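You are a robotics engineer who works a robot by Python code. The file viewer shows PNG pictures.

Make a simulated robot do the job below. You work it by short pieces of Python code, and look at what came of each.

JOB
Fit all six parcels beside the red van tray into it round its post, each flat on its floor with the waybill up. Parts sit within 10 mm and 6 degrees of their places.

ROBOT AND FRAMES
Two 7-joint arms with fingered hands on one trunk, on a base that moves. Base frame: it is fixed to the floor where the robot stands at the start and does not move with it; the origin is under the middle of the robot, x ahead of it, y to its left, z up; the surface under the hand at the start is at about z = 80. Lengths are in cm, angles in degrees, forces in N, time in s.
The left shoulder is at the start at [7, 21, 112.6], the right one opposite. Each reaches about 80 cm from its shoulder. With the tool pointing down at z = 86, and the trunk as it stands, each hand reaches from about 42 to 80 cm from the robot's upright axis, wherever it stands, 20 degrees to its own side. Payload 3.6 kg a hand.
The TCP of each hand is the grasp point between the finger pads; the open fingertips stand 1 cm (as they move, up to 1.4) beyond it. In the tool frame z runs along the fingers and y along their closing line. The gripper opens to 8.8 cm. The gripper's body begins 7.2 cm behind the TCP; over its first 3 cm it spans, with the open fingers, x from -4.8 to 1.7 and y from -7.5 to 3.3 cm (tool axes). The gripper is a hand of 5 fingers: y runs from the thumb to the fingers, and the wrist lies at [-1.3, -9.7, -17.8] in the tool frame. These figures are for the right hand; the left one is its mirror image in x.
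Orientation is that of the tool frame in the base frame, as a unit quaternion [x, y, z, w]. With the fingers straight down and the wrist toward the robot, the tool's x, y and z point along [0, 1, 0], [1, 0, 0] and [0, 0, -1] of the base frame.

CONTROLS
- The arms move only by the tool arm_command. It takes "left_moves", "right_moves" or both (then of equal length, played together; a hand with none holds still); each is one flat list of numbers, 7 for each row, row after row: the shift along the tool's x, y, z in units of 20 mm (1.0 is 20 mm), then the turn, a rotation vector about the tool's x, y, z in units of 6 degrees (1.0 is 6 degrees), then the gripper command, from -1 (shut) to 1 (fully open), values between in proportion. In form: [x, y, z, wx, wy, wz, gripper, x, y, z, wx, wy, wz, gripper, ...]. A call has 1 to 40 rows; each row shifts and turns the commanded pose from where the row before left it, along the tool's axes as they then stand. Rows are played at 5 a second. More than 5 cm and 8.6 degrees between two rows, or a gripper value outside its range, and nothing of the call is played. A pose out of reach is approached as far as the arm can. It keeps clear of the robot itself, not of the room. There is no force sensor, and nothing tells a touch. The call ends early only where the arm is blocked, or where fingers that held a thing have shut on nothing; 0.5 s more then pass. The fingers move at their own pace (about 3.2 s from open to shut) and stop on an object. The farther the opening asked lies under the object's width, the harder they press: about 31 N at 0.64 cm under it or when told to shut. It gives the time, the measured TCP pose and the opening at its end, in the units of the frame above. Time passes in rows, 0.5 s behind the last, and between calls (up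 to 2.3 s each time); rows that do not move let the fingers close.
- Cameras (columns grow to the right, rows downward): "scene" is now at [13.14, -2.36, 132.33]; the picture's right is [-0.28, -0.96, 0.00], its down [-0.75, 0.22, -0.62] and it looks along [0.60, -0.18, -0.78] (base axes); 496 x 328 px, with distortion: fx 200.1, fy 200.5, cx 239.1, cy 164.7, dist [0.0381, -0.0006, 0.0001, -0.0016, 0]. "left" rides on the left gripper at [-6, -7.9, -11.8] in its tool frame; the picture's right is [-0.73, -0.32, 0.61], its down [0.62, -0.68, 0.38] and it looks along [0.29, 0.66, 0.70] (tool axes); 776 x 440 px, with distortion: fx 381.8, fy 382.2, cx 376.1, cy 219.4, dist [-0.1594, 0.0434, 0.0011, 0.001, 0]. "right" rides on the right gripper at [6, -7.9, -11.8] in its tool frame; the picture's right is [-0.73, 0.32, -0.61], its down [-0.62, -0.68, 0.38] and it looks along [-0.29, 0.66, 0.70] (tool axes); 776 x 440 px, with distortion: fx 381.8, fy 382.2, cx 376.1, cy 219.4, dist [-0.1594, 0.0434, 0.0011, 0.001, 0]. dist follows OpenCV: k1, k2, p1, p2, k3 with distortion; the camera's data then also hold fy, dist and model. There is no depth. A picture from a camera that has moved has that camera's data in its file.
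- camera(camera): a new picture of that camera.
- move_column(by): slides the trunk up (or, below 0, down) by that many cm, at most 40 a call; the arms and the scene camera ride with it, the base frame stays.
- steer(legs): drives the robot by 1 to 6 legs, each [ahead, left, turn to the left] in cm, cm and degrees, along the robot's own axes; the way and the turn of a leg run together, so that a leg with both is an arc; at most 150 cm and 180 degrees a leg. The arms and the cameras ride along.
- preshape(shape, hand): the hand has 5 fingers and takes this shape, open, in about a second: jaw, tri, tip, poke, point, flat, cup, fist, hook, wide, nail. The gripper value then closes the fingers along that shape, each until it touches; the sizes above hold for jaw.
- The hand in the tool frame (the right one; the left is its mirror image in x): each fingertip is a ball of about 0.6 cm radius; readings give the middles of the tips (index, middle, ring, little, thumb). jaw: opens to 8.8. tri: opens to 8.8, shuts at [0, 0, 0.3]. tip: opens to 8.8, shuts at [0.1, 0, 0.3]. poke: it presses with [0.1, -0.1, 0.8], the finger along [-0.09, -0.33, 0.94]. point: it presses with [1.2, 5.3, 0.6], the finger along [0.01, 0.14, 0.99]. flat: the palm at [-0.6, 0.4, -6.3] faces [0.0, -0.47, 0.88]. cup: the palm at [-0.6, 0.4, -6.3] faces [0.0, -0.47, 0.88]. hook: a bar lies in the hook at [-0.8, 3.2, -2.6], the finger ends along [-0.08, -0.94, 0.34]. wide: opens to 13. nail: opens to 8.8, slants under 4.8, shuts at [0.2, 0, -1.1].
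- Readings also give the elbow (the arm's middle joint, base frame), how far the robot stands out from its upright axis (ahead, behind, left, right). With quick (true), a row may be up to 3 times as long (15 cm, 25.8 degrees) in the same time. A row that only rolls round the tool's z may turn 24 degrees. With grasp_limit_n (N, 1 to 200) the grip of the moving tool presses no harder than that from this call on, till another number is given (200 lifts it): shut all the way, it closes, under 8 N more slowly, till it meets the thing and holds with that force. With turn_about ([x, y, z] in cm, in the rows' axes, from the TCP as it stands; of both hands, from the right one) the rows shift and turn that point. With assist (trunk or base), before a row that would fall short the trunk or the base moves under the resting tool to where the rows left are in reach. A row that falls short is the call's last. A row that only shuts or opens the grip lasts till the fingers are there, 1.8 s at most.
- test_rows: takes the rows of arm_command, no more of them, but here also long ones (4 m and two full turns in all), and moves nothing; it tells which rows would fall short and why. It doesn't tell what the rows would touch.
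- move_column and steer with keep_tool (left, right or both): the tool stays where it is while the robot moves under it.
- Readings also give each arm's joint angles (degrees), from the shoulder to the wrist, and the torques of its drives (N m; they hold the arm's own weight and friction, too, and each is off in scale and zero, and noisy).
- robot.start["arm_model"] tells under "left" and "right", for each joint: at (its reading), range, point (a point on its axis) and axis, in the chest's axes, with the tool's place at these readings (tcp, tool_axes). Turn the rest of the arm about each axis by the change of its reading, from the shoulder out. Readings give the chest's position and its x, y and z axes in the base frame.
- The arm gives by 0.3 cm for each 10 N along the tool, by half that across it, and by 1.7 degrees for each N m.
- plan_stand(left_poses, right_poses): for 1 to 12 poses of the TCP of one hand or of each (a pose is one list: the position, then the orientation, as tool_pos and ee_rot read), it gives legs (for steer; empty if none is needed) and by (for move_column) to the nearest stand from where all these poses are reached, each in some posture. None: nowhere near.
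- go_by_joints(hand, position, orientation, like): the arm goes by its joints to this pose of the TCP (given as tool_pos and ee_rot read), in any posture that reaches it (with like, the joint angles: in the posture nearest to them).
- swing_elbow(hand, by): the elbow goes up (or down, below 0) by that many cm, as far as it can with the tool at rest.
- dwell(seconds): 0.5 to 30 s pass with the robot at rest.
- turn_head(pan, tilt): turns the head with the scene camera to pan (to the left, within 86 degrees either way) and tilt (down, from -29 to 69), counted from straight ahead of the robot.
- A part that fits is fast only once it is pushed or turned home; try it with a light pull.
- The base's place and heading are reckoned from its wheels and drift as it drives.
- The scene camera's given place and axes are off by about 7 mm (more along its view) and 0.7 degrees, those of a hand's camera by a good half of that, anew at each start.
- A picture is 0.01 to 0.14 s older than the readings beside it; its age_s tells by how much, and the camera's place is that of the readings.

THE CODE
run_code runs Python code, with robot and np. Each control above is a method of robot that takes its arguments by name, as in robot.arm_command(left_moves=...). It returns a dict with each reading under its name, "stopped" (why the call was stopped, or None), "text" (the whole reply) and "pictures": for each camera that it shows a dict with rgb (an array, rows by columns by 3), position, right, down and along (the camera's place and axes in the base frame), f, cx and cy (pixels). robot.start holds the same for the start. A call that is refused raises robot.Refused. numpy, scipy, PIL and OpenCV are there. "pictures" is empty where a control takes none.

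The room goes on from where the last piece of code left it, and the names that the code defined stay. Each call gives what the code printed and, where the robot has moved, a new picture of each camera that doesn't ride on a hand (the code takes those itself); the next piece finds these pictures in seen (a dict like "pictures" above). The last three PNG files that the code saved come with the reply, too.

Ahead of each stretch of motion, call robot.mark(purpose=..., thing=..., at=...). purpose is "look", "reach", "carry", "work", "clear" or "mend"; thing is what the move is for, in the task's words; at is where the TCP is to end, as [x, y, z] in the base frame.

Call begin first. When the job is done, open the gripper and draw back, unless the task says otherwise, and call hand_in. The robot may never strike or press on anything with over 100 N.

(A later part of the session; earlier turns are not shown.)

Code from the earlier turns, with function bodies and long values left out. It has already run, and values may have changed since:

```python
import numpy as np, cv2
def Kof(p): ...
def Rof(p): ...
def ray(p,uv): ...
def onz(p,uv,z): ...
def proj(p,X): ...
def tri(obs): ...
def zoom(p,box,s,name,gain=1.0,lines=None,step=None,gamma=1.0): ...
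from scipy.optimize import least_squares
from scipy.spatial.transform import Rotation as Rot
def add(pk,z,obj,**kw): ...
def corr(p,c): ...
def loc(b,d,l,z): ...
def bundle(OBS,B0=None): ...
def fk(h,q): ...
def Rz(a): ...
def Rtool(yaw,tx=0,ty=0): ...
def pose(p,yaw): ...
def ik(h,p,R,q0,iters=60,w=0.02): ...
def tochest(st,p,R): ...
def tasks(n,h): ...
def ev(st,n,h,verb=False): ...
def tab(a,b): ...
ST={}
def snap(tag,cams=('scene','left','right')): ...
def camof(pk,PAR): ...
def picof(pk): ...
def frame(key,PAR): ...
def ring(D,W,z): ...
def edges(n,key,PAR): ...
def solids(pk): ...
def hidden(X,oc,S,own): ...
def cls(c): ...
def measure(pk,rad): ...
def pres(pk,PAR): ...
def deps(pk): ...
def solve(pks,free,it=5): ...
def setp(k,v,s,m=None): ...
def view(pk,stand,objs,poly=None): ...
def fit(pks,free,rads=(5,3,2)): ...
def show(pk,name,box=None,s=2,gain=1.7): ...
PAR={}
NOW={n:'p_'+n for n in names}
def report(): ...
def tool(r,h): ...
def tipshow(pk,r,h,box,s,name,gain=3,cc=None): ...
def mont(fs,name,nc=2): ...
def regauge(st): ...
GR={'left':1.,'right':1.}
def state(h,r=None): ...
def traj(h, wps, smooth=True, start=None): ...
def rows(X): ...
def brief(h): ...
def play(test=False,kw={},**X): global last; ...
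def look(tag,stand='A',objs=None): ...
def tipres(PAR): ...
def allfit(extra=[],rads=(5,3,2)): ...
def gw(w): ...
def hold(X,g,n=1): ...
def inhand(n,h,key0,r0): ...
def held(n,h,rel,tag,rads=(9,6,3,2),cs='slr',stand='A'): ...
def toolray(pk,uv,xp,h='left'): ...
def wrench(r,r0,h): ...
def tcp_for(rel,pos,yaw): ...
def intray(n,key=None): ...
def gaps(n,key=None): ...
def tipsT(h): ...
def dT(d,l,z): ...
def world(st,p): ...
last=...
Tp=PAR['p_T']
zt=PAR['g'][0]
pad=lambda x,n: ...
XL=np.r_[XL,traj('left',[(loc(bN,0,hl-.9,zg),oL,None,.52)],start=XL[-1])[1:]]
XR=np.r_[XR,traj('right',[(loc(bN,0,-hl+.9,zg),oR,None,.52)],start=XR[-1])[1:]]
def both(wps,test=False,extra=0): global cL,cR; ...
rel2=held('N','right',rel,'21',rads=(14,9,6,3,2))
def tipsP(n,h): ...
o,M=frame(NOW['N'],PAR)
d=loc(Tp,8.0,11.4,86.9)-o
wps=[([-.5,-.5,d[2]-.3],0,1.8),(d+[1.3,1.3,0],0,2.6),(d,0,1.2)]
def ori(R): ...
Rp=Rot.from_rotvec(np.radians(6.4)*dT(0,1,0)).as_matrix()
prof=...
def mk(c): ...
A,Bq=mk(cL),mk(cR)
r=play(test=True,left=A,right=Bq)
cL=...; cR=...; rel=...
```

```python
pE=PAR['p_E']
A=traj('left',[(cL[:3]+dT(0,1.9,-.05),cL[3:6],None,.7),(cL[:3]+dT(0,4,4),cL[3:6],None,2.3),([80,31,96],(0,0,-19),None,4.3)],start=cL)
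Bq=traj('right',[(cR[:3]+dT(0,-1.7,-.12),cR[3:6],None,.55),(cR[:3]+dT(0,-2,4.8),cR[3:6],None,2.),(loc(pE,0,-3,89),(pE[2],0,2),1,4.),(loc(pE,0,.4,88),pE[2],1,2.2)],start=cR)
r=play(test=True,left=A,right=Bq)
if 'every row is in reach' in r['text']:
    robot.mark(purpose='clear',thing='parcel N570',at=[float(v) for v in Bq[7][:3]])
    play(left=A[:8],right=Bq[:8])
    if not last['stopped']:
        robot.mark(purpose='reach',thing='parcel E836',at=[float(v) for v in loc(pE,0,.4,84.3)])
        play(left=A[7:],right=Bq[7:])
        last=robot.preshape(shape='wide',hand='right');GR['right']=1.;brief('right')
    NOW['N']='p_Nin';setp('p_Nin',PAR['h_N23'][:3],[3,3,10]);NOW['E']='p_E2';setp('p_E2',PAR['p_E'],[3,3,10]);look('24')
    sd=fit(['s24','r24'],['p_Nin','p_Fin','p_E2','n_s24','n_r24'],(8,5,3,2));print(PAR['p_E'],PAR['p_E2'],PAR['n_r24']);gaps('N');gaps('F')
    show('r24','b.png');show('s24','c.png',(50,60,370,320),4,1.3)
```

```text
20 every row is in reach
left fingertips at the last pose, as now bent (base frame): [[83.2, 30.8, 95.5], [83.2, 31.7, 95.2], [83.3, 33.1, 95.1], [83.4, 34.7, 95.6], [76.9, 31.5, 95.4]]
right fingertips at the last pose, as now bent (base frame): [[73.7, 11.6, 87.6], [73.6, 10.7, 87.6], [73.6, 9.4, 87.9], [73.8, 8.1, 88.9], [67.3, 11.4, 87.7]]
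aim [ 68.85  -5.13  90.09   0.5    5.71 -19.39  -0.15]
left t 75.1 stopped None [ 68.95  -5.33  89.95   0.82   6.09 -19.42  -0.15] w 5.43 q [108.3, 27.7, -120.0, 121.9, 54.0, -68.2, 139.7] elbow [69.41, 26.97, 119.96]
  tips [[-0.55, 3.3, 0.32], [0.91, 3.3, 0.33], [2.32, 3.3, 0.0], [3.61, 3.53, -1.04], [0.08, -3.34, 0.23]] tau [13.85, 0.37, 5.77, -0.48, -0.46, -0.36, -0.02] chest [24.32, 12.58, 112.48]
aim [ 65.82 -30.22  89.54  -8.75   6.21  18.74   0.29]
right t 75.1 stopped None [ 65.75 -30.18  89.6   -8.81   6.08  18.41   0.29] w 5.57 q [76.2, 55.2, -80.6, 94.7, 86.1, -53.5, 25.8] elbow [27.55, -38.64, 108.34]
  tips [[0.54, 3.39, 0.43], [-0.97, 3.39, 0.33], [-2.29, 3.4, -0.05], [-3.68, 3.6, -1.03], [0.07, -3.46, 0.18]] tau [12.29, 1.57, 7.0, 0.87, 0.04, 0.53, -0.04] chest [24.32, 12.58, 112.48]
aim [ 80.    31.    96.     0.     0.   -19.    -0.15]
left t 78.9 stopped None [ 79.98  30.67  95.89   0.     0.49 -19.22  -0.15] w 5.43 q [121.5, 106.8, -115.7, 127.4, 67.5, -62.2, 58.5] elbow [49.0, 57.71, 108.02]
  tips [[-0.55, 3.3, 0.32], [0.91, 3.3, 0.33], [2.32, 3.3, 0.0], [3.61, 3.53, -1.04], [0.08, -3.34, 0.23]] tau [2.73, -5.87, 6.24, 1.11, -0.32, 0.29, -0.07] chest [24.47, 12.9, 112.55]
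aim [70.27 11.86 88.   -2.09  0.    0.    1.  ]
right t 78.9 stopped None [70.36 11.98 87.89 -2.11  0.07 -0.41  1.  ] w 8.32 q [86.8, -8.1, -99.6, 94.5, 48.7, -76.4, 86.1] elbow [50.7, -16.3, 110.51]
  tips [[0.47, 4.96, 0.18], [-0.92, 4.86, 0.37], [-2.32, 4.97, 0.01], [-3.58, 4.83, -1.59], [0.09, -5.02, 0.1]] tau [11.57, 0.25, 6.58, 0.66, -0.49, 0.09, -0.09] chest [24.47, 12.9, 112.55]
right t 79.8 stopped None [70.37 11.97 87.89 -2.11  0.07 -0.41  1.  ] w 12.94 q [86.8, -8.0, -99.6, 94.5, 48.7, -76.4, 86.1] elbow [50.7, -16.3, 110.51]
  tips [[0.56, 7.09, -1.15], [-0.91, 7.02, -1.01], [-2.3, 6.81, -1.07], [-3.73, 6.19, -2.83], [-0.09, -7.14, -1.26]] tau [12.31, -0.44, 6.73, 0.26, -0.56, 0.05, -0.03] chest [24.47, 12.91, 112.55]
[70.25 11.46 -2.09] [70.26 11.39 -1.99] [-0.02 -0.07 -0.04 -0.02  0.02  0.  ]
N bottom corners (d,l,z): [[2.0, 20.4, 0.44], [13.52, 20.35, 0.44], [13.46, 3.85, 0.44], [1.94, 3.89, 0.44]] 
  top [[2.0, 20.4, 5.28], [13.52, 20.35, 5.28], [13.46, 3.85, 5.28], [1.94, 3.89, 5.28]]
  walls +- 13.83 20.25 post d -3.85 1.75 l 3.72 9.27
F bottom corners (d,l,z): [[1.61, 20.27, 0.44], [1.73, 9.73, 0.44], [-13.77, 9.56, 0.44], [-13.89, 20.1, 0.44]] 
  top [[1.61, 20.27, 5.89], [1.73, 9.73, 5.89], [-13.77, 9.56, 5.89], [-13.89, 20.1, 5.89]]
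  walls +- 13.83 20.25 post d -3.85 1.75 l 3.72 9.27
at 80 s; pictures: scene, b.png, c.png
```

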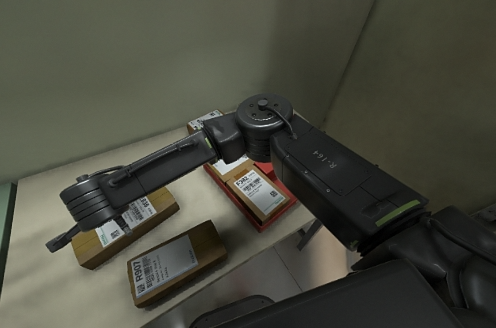

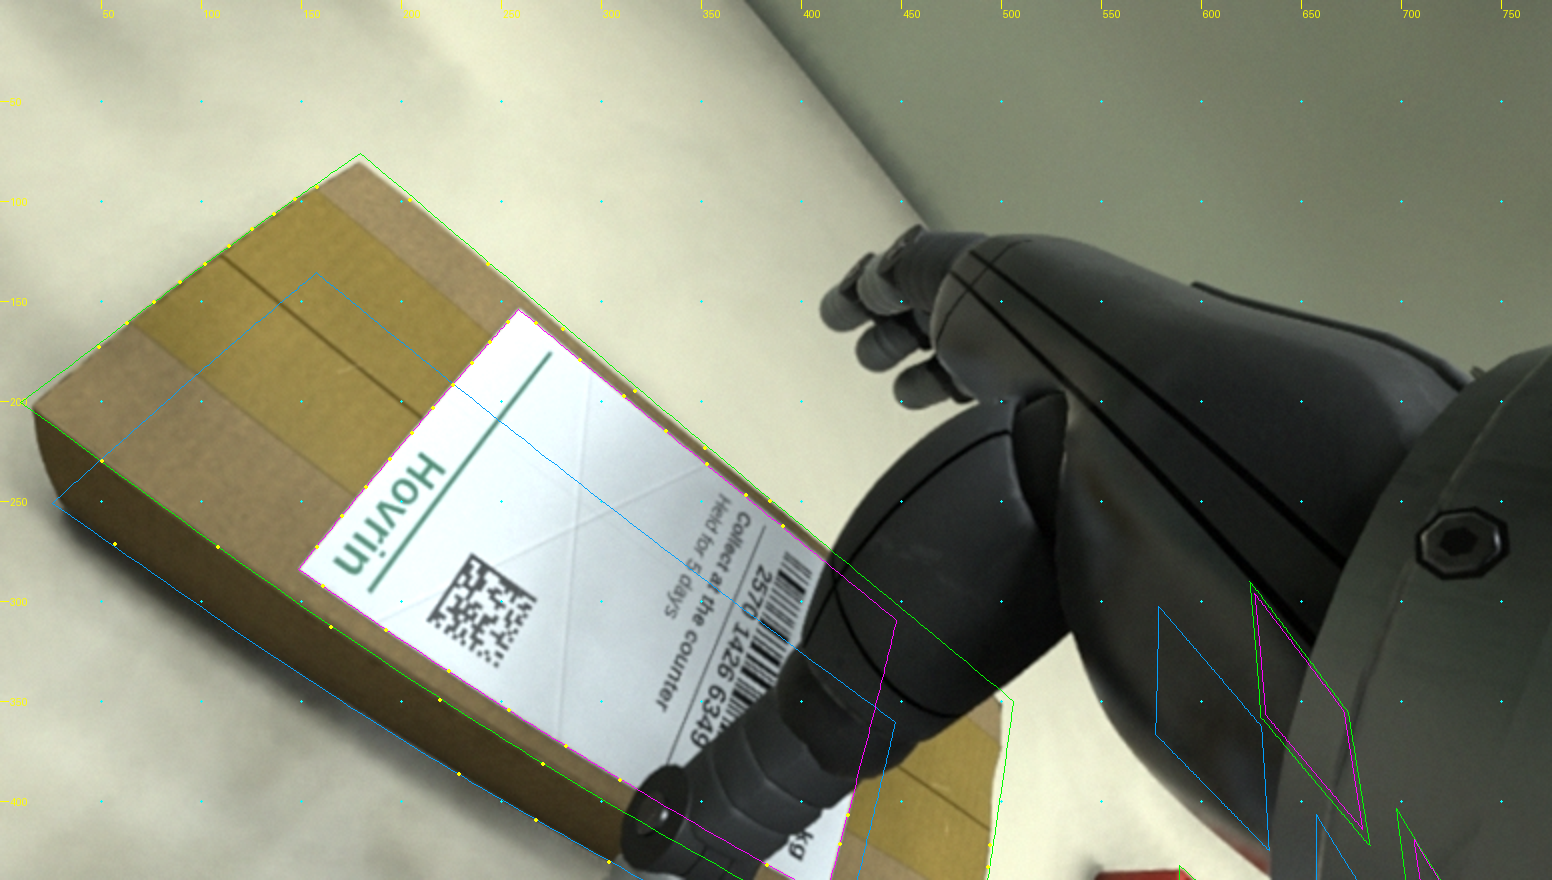

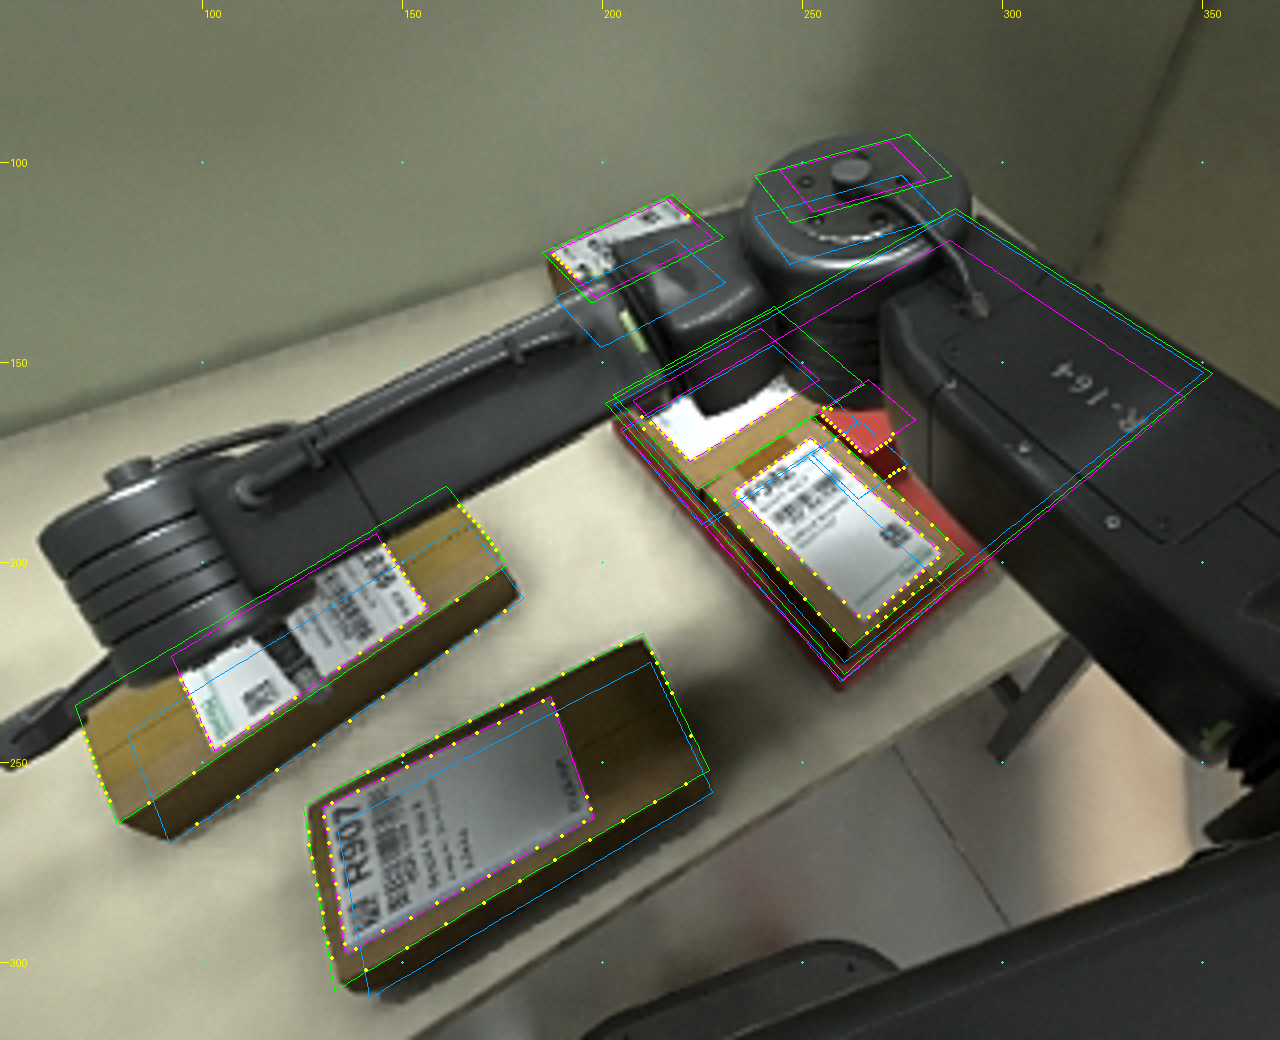

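```python
pE=PAR['p_E2']
X=traj('right',[(loc(pE,0,.35,84.12),pE[2],None,1.5)]);X[1:,6]=gw(10.4)
X=hold(X,gw(10.4),1);X=hold(X,gw(7.4),6)
play(right=X)
look('25')
sd=fit(['s25','r25'],['p_E2','n_s25','n_r25'],(8,5,3,2));print(PAR['p_E2'],PAR['n_r25'])
rel=inhand('E','right','p_E2',last);print(rel[0],tipsP('E','right'))
show('r25','a.png')
```

```text
aim [70.27 11.74 84.12 -1.99  0.    0.    0.14]
right t 83.6 stopped None [70.18 11.85 84.45 -1.94  0.24  0.08  0.14] w 8.64 q [77.6, -6.6, -97.7, 93.3, 40.7, -77.5, 82.7] elbow [50.28, -16.64, 105.97]
  tips [[0.49, 4.96, 0.19], [-0.93, 4.6, 0.34], [-2.23, 4.74, 0.1], [-3.6, 3.96, -1.19], [0.0, -4.92, 0.22]] tau [9.03, -1.9, 4.31, 0.57, -0.09, 0.03, -0.07] chest [24.23, 12.82, 112.49]
[70.41 11.4  -2.38] [ 0.   -0.04 -0.11 -0.03 -0.   -0.01]
[-0.45  0.27  4.35] [[4.7, 0.97, -0.88], [4.35, -0.46, -1.03], [4.5, -1.76, -0.8], [3.74, -3.13, 0.5], [-5.17, 0.4, -0.87]]
at 84 s; pictures: scene, a.png
```

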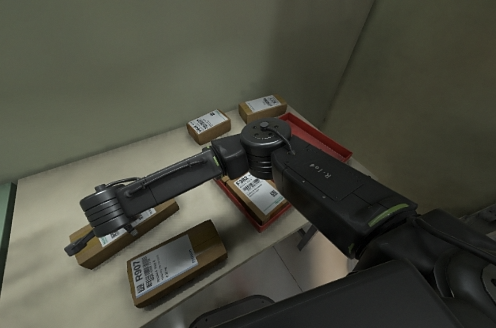

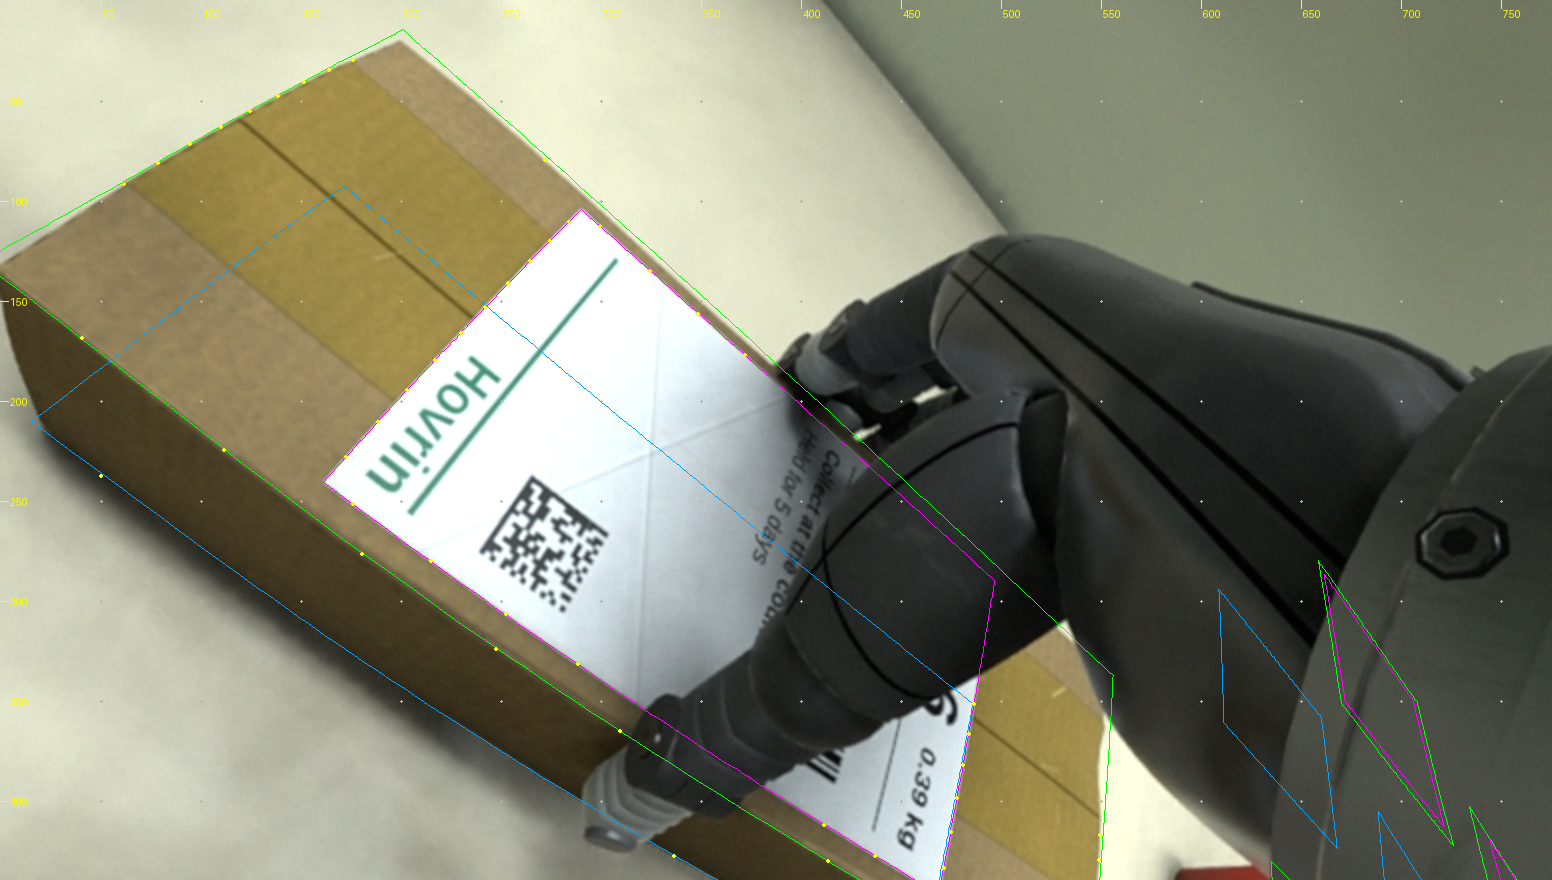

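```python
robot.mark(purpose='carry',thing='parcel E836',at=[float(v) for v in loc(Tp,9.3,-7.8,84.9)])
s0=X[-1].copy()
X=traj('right',[(s0[:3]+[0,0,1.6],s0[3],None,.8)],start=s0)
play(right=X)
rel2=held('E','right',rel,'26',rads=(14,9,6,3,2),cs='sr');print(rel2[0],tipsP('E','right'))
show('r26','a.png')
```

```text
aim [70.27 11.74 85.72 -1.99  0.    0.    0.14]
right t 84.9 stopped None [70.27 11.61 85.7  -2.11  0.08 -0.08  0.14] w 8.48 q [78.7, -6.6, -96.3, 94.2, 41.6, -79.0, 82.3] elbow [50.25, -16.41, 106.12]
  tips [[0.52, 4.93, 0.24], [-0.87, 4.57, 0.29], [-2.23, 4.74, 0.1], [-3.46, 3.97, -1.23], [0.0, -4.87, 0.22]] tau [13.66, -2.07, 7.96, 1.62, -0.83, 0.13, 0.0] chest [24.43, 12.92, 112.59]
expected [70.51 11.15 -2.54 81.35 -0.16 -0.17] 
seen [70.55 11.31 -2.82 81.26 -1.7  -0.62] sd [0.08 0.06 0.2  0.07 0.24 0.38]
[-0.28  0.29  4.44] [[4.68, 0.74, -0.87], [4.33, -0.65, -0.95], [4.52, -2.01, -0.8], [3.78, -3.29, 0.5], [-5.11, 0.1, -0.74]]
at 85 s; pictures: scene, a.png
```

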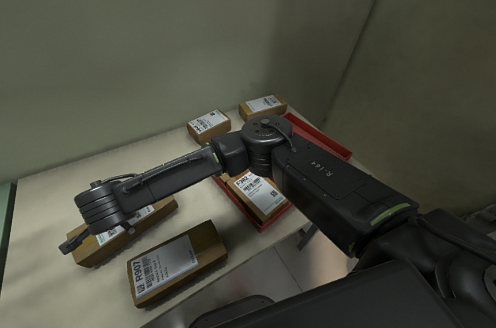

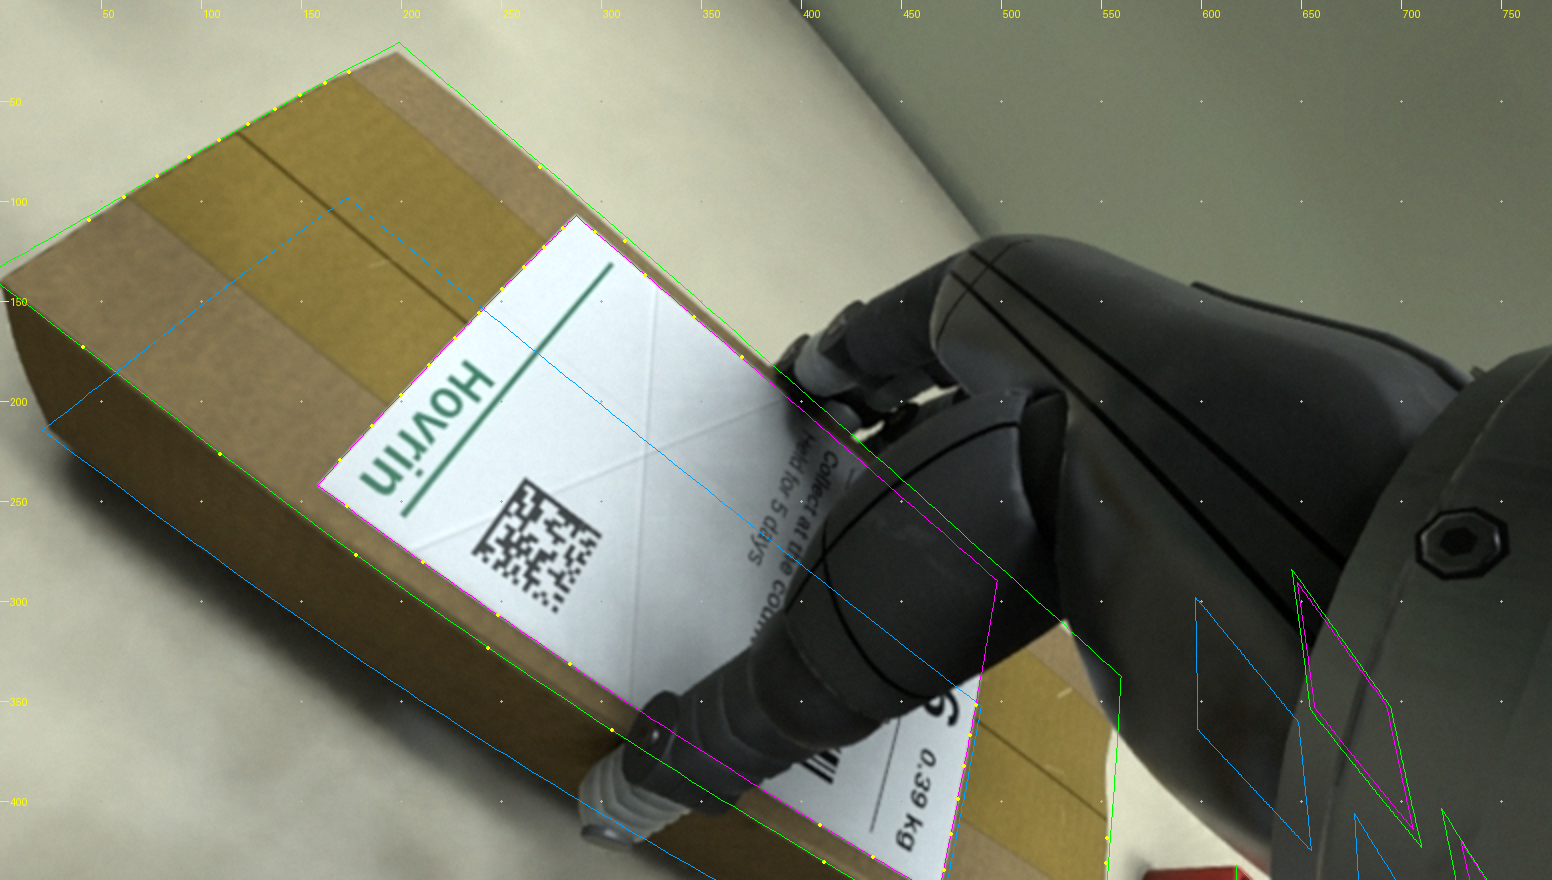

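```python
rel3=held('E','right',rel2,'27',rads=(6,3,2),cs='sr');print(rel3[0],tipsP('E','right'),ST['r27']['taken'])
rel=rel3
s0=state('right')
t,o=tcp_for(rel,loc(Tp,9.0,-8.3,86.4),Tp[2]);print(t,o)
X=traj('right',[(s0[:3]+[0,-6,5.6],s0[3:6],None,2.8),(t+[.3,3,.5],o,None,4.),(t,o,None,2.)])
r=play(test=True,right=X)
```

```text
expected [70.55 11.31 -2.82 81.26 -1.7  -0.62] 
seen [70.55 11.31 -2.82 81.26 -1.71 -0.62] sd [0.08 0.06 0.2  0.07 0.24 0.38]
[-0.29  0.29  4.44] [[4.68, 0.74, -0.86], [4.33, -0.65, -0.95], [4.52, -2.01, -0.8], [3.78, -3.29, 0.5], [-5.12, 0.1, -0.74]] 
[ 65.58 -42.55  90.85] [-4.08  0.68  1.63]
18 every row is in reach
right fingertips at the last pose, as now bent (base frame): [[70.5, -42.4, 90.3], [70.1, -43.7, 90.3], [70.1, -45.2, 90.5], [69.3, -46.3, 91.7], [60.7, -42.1, 90.5]]
at 85 s; pictures: scene
```

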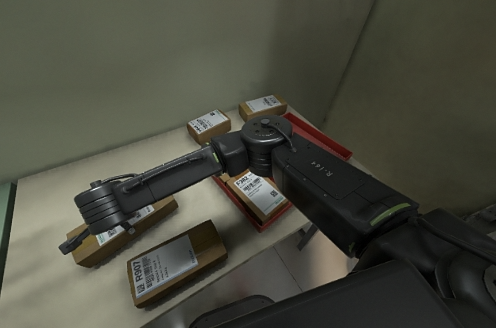

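```python
X=hold(X,GR['right'],1)
play(right=X)
rel=held('E','right',rel,'28',rads=(14,9,6,3,2),cs='sr');print(rel[0],tipsP('E','right'),PAR['n_r28'],PAR['n_s28'])
gaps('E')
show('r28','a.png');show('s28','c.png',(170,60,370,260),6,1.3)
```

```text
aim [ 65.58 -42.55  90.85  -4.08   0.68   1.63   0.14]
right t 90.1 stopped None [ 65.56 -42.41  90.59  -4.3    0.47   1.69   0.14] w 8.36 q [92.0, 57.3, -100.0, 81.8, 92.6, -45.2, 2.3] elbow [26.98, -39.4, 112.68]
  tips [[0.42, 4.73, 0.35], [-0.87, 4.57, 0.29], [-2.3, 4.6, 0.17], [-3.66, 3.91, -1.1], [-0.09, -4.96, 0.18]] tau [14.39, 0.27, 8.63, -0.13, 0.11, 0.98, -0.02] chest [24.22, 12.63, 112.34]
expected [ 65.81 -42.58  -5.01  86.14   0.06  -0.21] 
seen [ 65.71 -42.57  -4.75  86.19   1.86  -0.63] sd [0.06 0.03 0.2  0.04 0.26 0.36]
[-0.28  0.2   4.39] [[4.6, 0.74, -1.08], [4.45, -0.55, -1.01], [4.49, -1.98, -0.89], [3.84, -3.34, 0.4], [-5.08, 0.16, -0.72]] [-0.03  0.02  0.06  0.06  0.03  0.01] [ 0.01 -0.01 -0.02 -0.01  0.01 -0.  ]
E bottom corners (d,l,z): [[13.17, 3.61, 6.53], [13.19, -19.92, 5.76], [4.62, -19.93, 5.67], [4.6, 3.61, 6.44]] 
  top [[13.12, 3.45, 11.56], [13.14, -20.09, 10.79], [4.56, -20.09, 10.7], [4.54, 3.45, 11.46]]
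  walls +- 13.83 20.25 post d -3.85 1.75 l 3.72 9.27
at 90 s; pictures: scene, a.png, c.png
```

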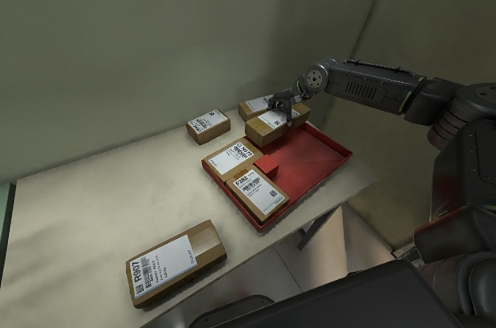

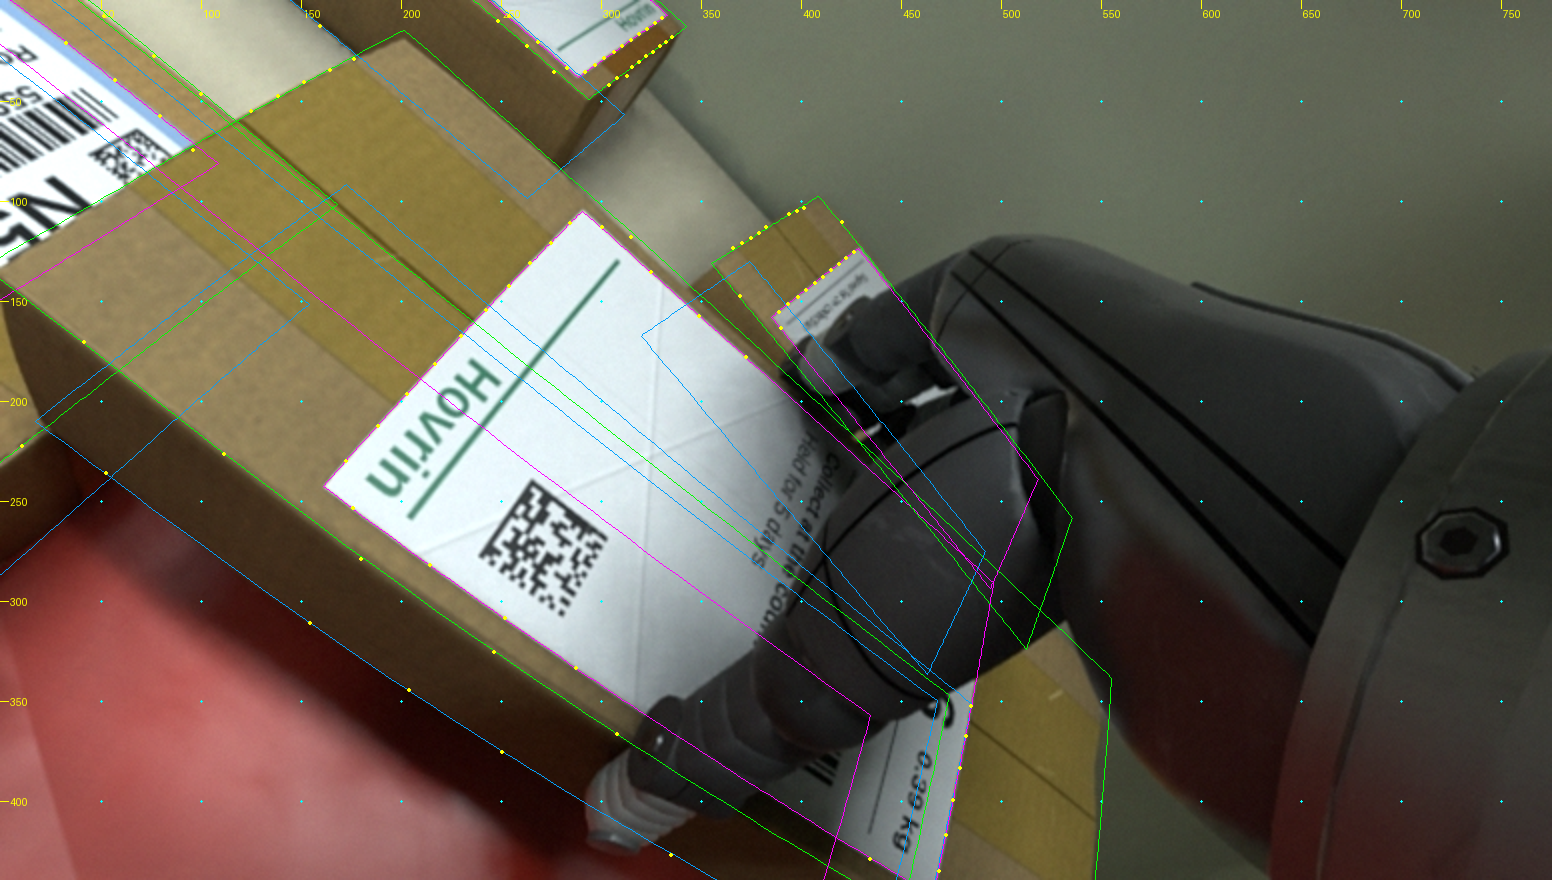

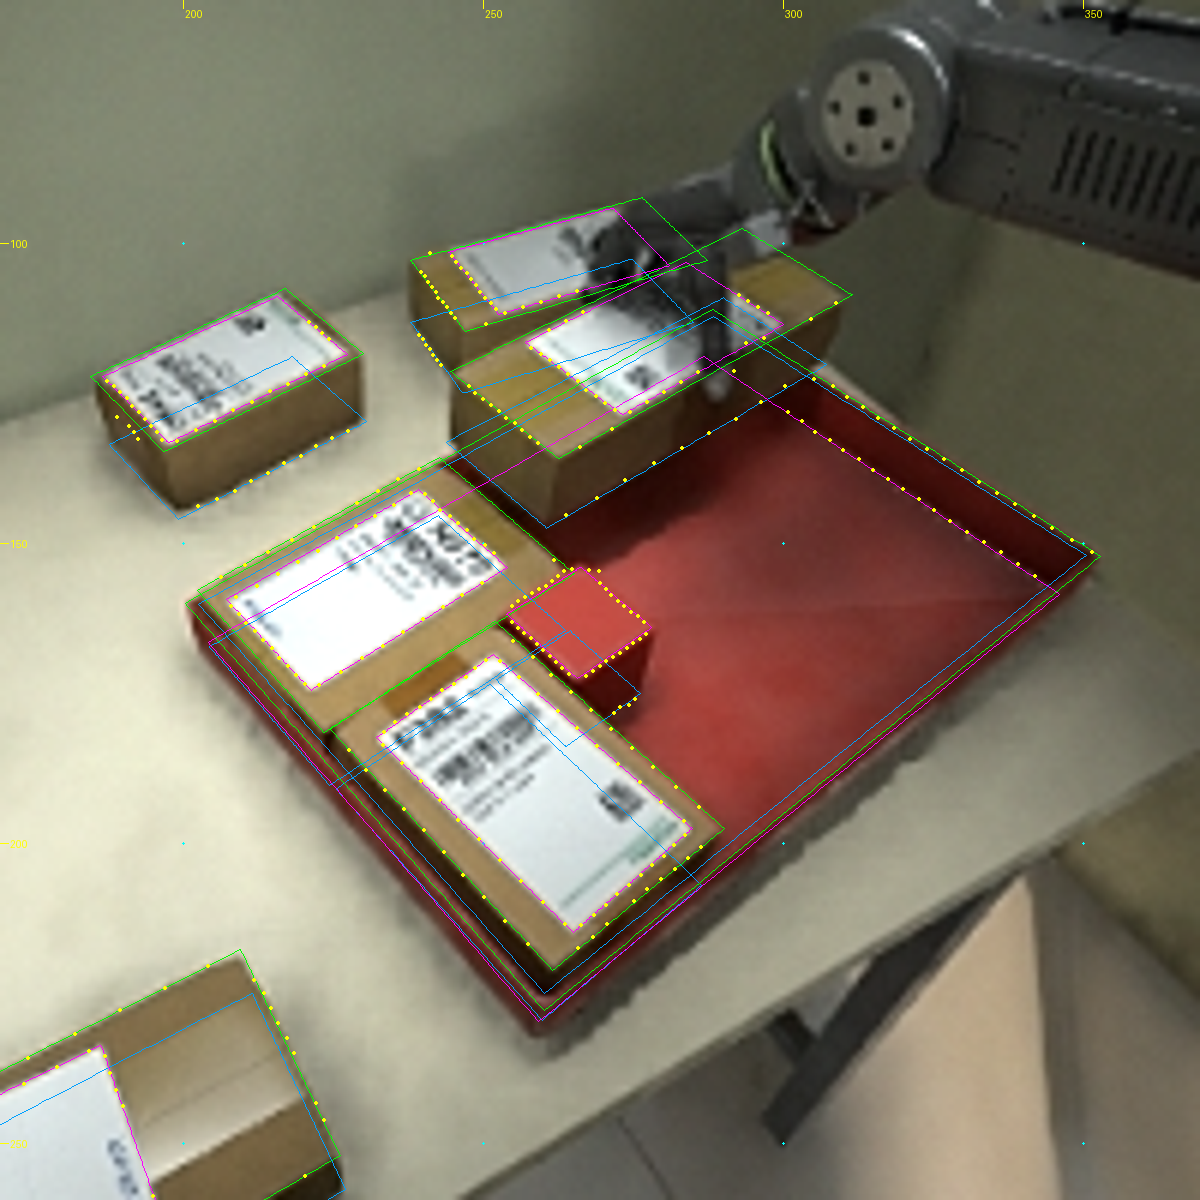

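```python
t,o=tcp_for(rel,loc(Tp,9.0,-8.24,zt+4.3),Tp[2]);print(t,o)
X=traj('right',[(t,o,None,.9)]);X=hold(X,GR['right'],1)
play(right=X)
rel=held('E','right',rel,'29',rads=(9,6,3,2),cs='sr');print(rel[0],tipsP('E','right'),PAR['n_r29'],PAR['n_s29'])
gaps('E')
show('r29','a.png');show('s29','c.png',(170,60,370,260),6,1.3)
```

```text
[ 65.72 -42.36  88.78] [-4.35  1.11 -0.17]
aim [ 65.72 -42.36  88.78  -4.35   1.11  -0.17   0.14]
right t 91.5 stopped None [ 65.71 -42.37  88.91  -4.21   0.98   0.13   0.14] w 8.37 q [90.7, 56.5, -100.9, 82.0, 89.4, -43.7, 4.1] elbow [27.26, -39.36, 112.22]
  tips [[0.42, 4.73, 0.35], [-0.87, 4.57, 0.29], [-2.28, 4.66, 0.1], [-3.63, 3.71, -1.15], [-0.09, -4.96, 0.18]] tau [14.42, 0.5, 8.0, -0.14, -0.04, 0.97, 0.0] chest [24.21, 12.62, 112.34]
expected [ 65.82 -42.65  -4.65  84.52   0.3   -0.13] 
seen [ 65.8  -42.62  -4.36  84.44   1.04  -0.1 ] sd [0.06 0.04 0.2  0.05 0.29 0.37]
[-0.25  0.19  4.47] [[4.62, 0.74, -1.01], [4.46, -0.55, -0.93], [4.56, -1.95, -0.72], [3.64, -3.28, 0.57], [-5.06, 0.21, -0.65]] [-0.09 -0.1  -0.07 -0.12  0.09  0.02] [ 0.01 -0.02 -0.02 -0.01  0.01  0.  ]
E bottom corners (d,l,z): [[13.18, 3.61, 4.57], [13.36, -19.94, 4.14], [4.79, -20.0, 4.13], [4.61, 3.54, 4.55]] 
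  top [[13.18, 3.52, 9.59], [13.35, -20.03, 9.17], [4.78, -20.09, 9.15], [4.6, 3.45, 9.58]]
  walls +- 13.83 20.25 post d -3.85 1.75 l 3.72 9.27
at 92 s; pictures: scene, a.png, c.png
```

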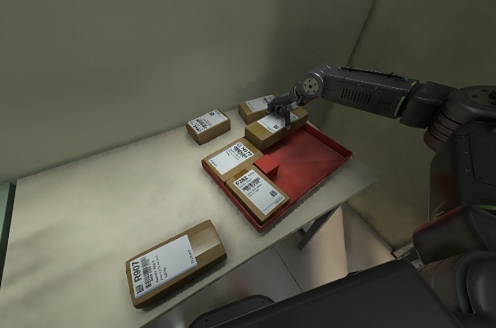

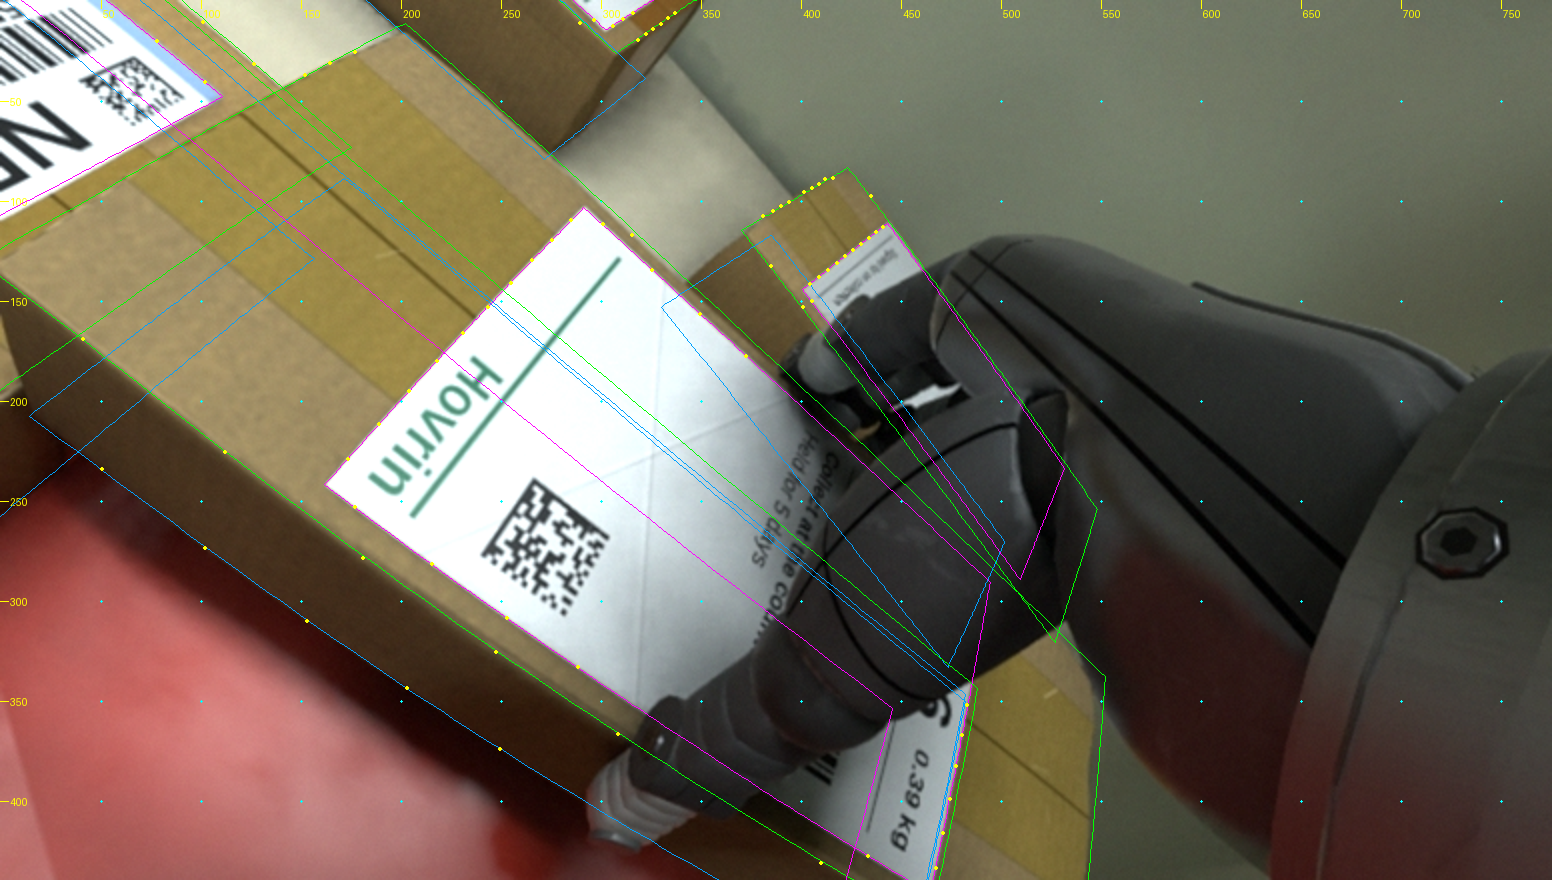

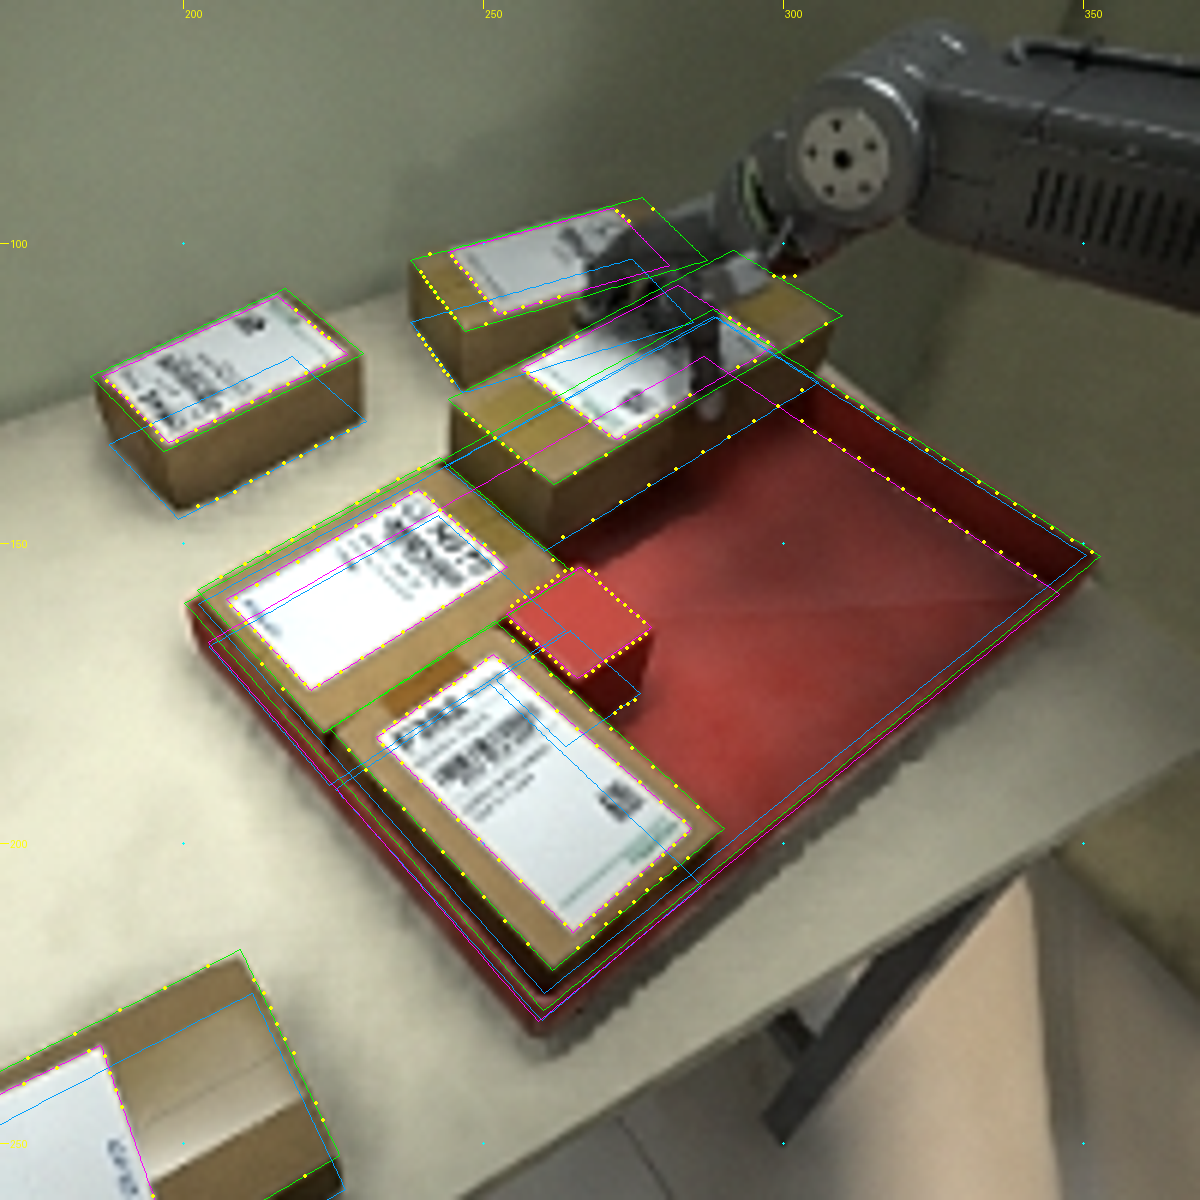

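```python
s0=state('right')
t1,o1=tcp_for(rel,loc(Tp,9.05,-8.2,zt+2.6),Tp[2]);t,o=tcp_for(rel,loc(Tp,9.65,-8.22,zt+.44),Tp[2])
X=traj('right',[(t1,(s0[3:6]+o)/2,None,.8),(t,o,None,.8)]);X=hold(X,GR['right'],1)
play(right=X)
rel=held('E','right',rel,'30',rads=(9,6,3,2),cs='sr');print(rel[0],tipsP('E','right'),PAR['n_r30'],PAR['n_s30'])
gaps('E')
show('r30','a.png');show('s30','c.png',(170,60,370,260),6,1.3)
```

```text
aim [ 66.39 -42.37  85.    -4.65   1.08  -0.91   0.14]
right t 93.3 stopped None [ 66.27 -42.51  84.92  -4.3    1.34  -1.1    0.14] w 8.36 q [87.0, 53.4, -103.0, 78.3, 87.7, -38.8, 4.3] elbow [28.84, -38.96, 110.57]
  tips [[0.42, 4.73, 0.35], [-0.87, 4.57, 0.29], [-2.28, 4.66, 0.1], [-3.63, 3.71, -1.15], [0.05, -4.87, 0.18]] tau [14.43, -0.09, 8.21, -0.71, -0.05, 1.06, -0.06] chest [24.24, 12.7, 112.56]
expected [ 66.33 -42.85  -4.44  80.46  -0.2    0.26] 
seen [ 66.44 -42.68  -4.93  80.58  -0.39   0.45] sd [0.08 0.05 0.23 0.05 0.44 0.48]
[-0.08  0.28  4.33] [[4.5, 0.6, -1.12], [4.36, -0.69, -1.04], [4.47, -2.1, -0.84], [3.55, -3.44, 0.45], [-5.09, 0.12, -0.8]] [-0.07  0.03  0.06  0.01  0.04  0.03] [ 0.01 -0.02 -0.01 -0.    0.02  0.01]
E bottom corners (d,l,z): [[13.94, 3.55, 0.38], [13.88, -19.99, 0.54], [5.31, -19.97, 0.6], [5.37, 3.57, 0.44]] 
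  top [[13.98, 3.59, 5.41], [13.92, -19.96, 5.56], [5.35, -19.94, 5.63], [5.41, 3.61, 5.47]]
  walls +- 13.83 20.25 post d -3.85 1.75 l 3.72 9.27
at 93 s; pictures: scene, a.png, c.png
```

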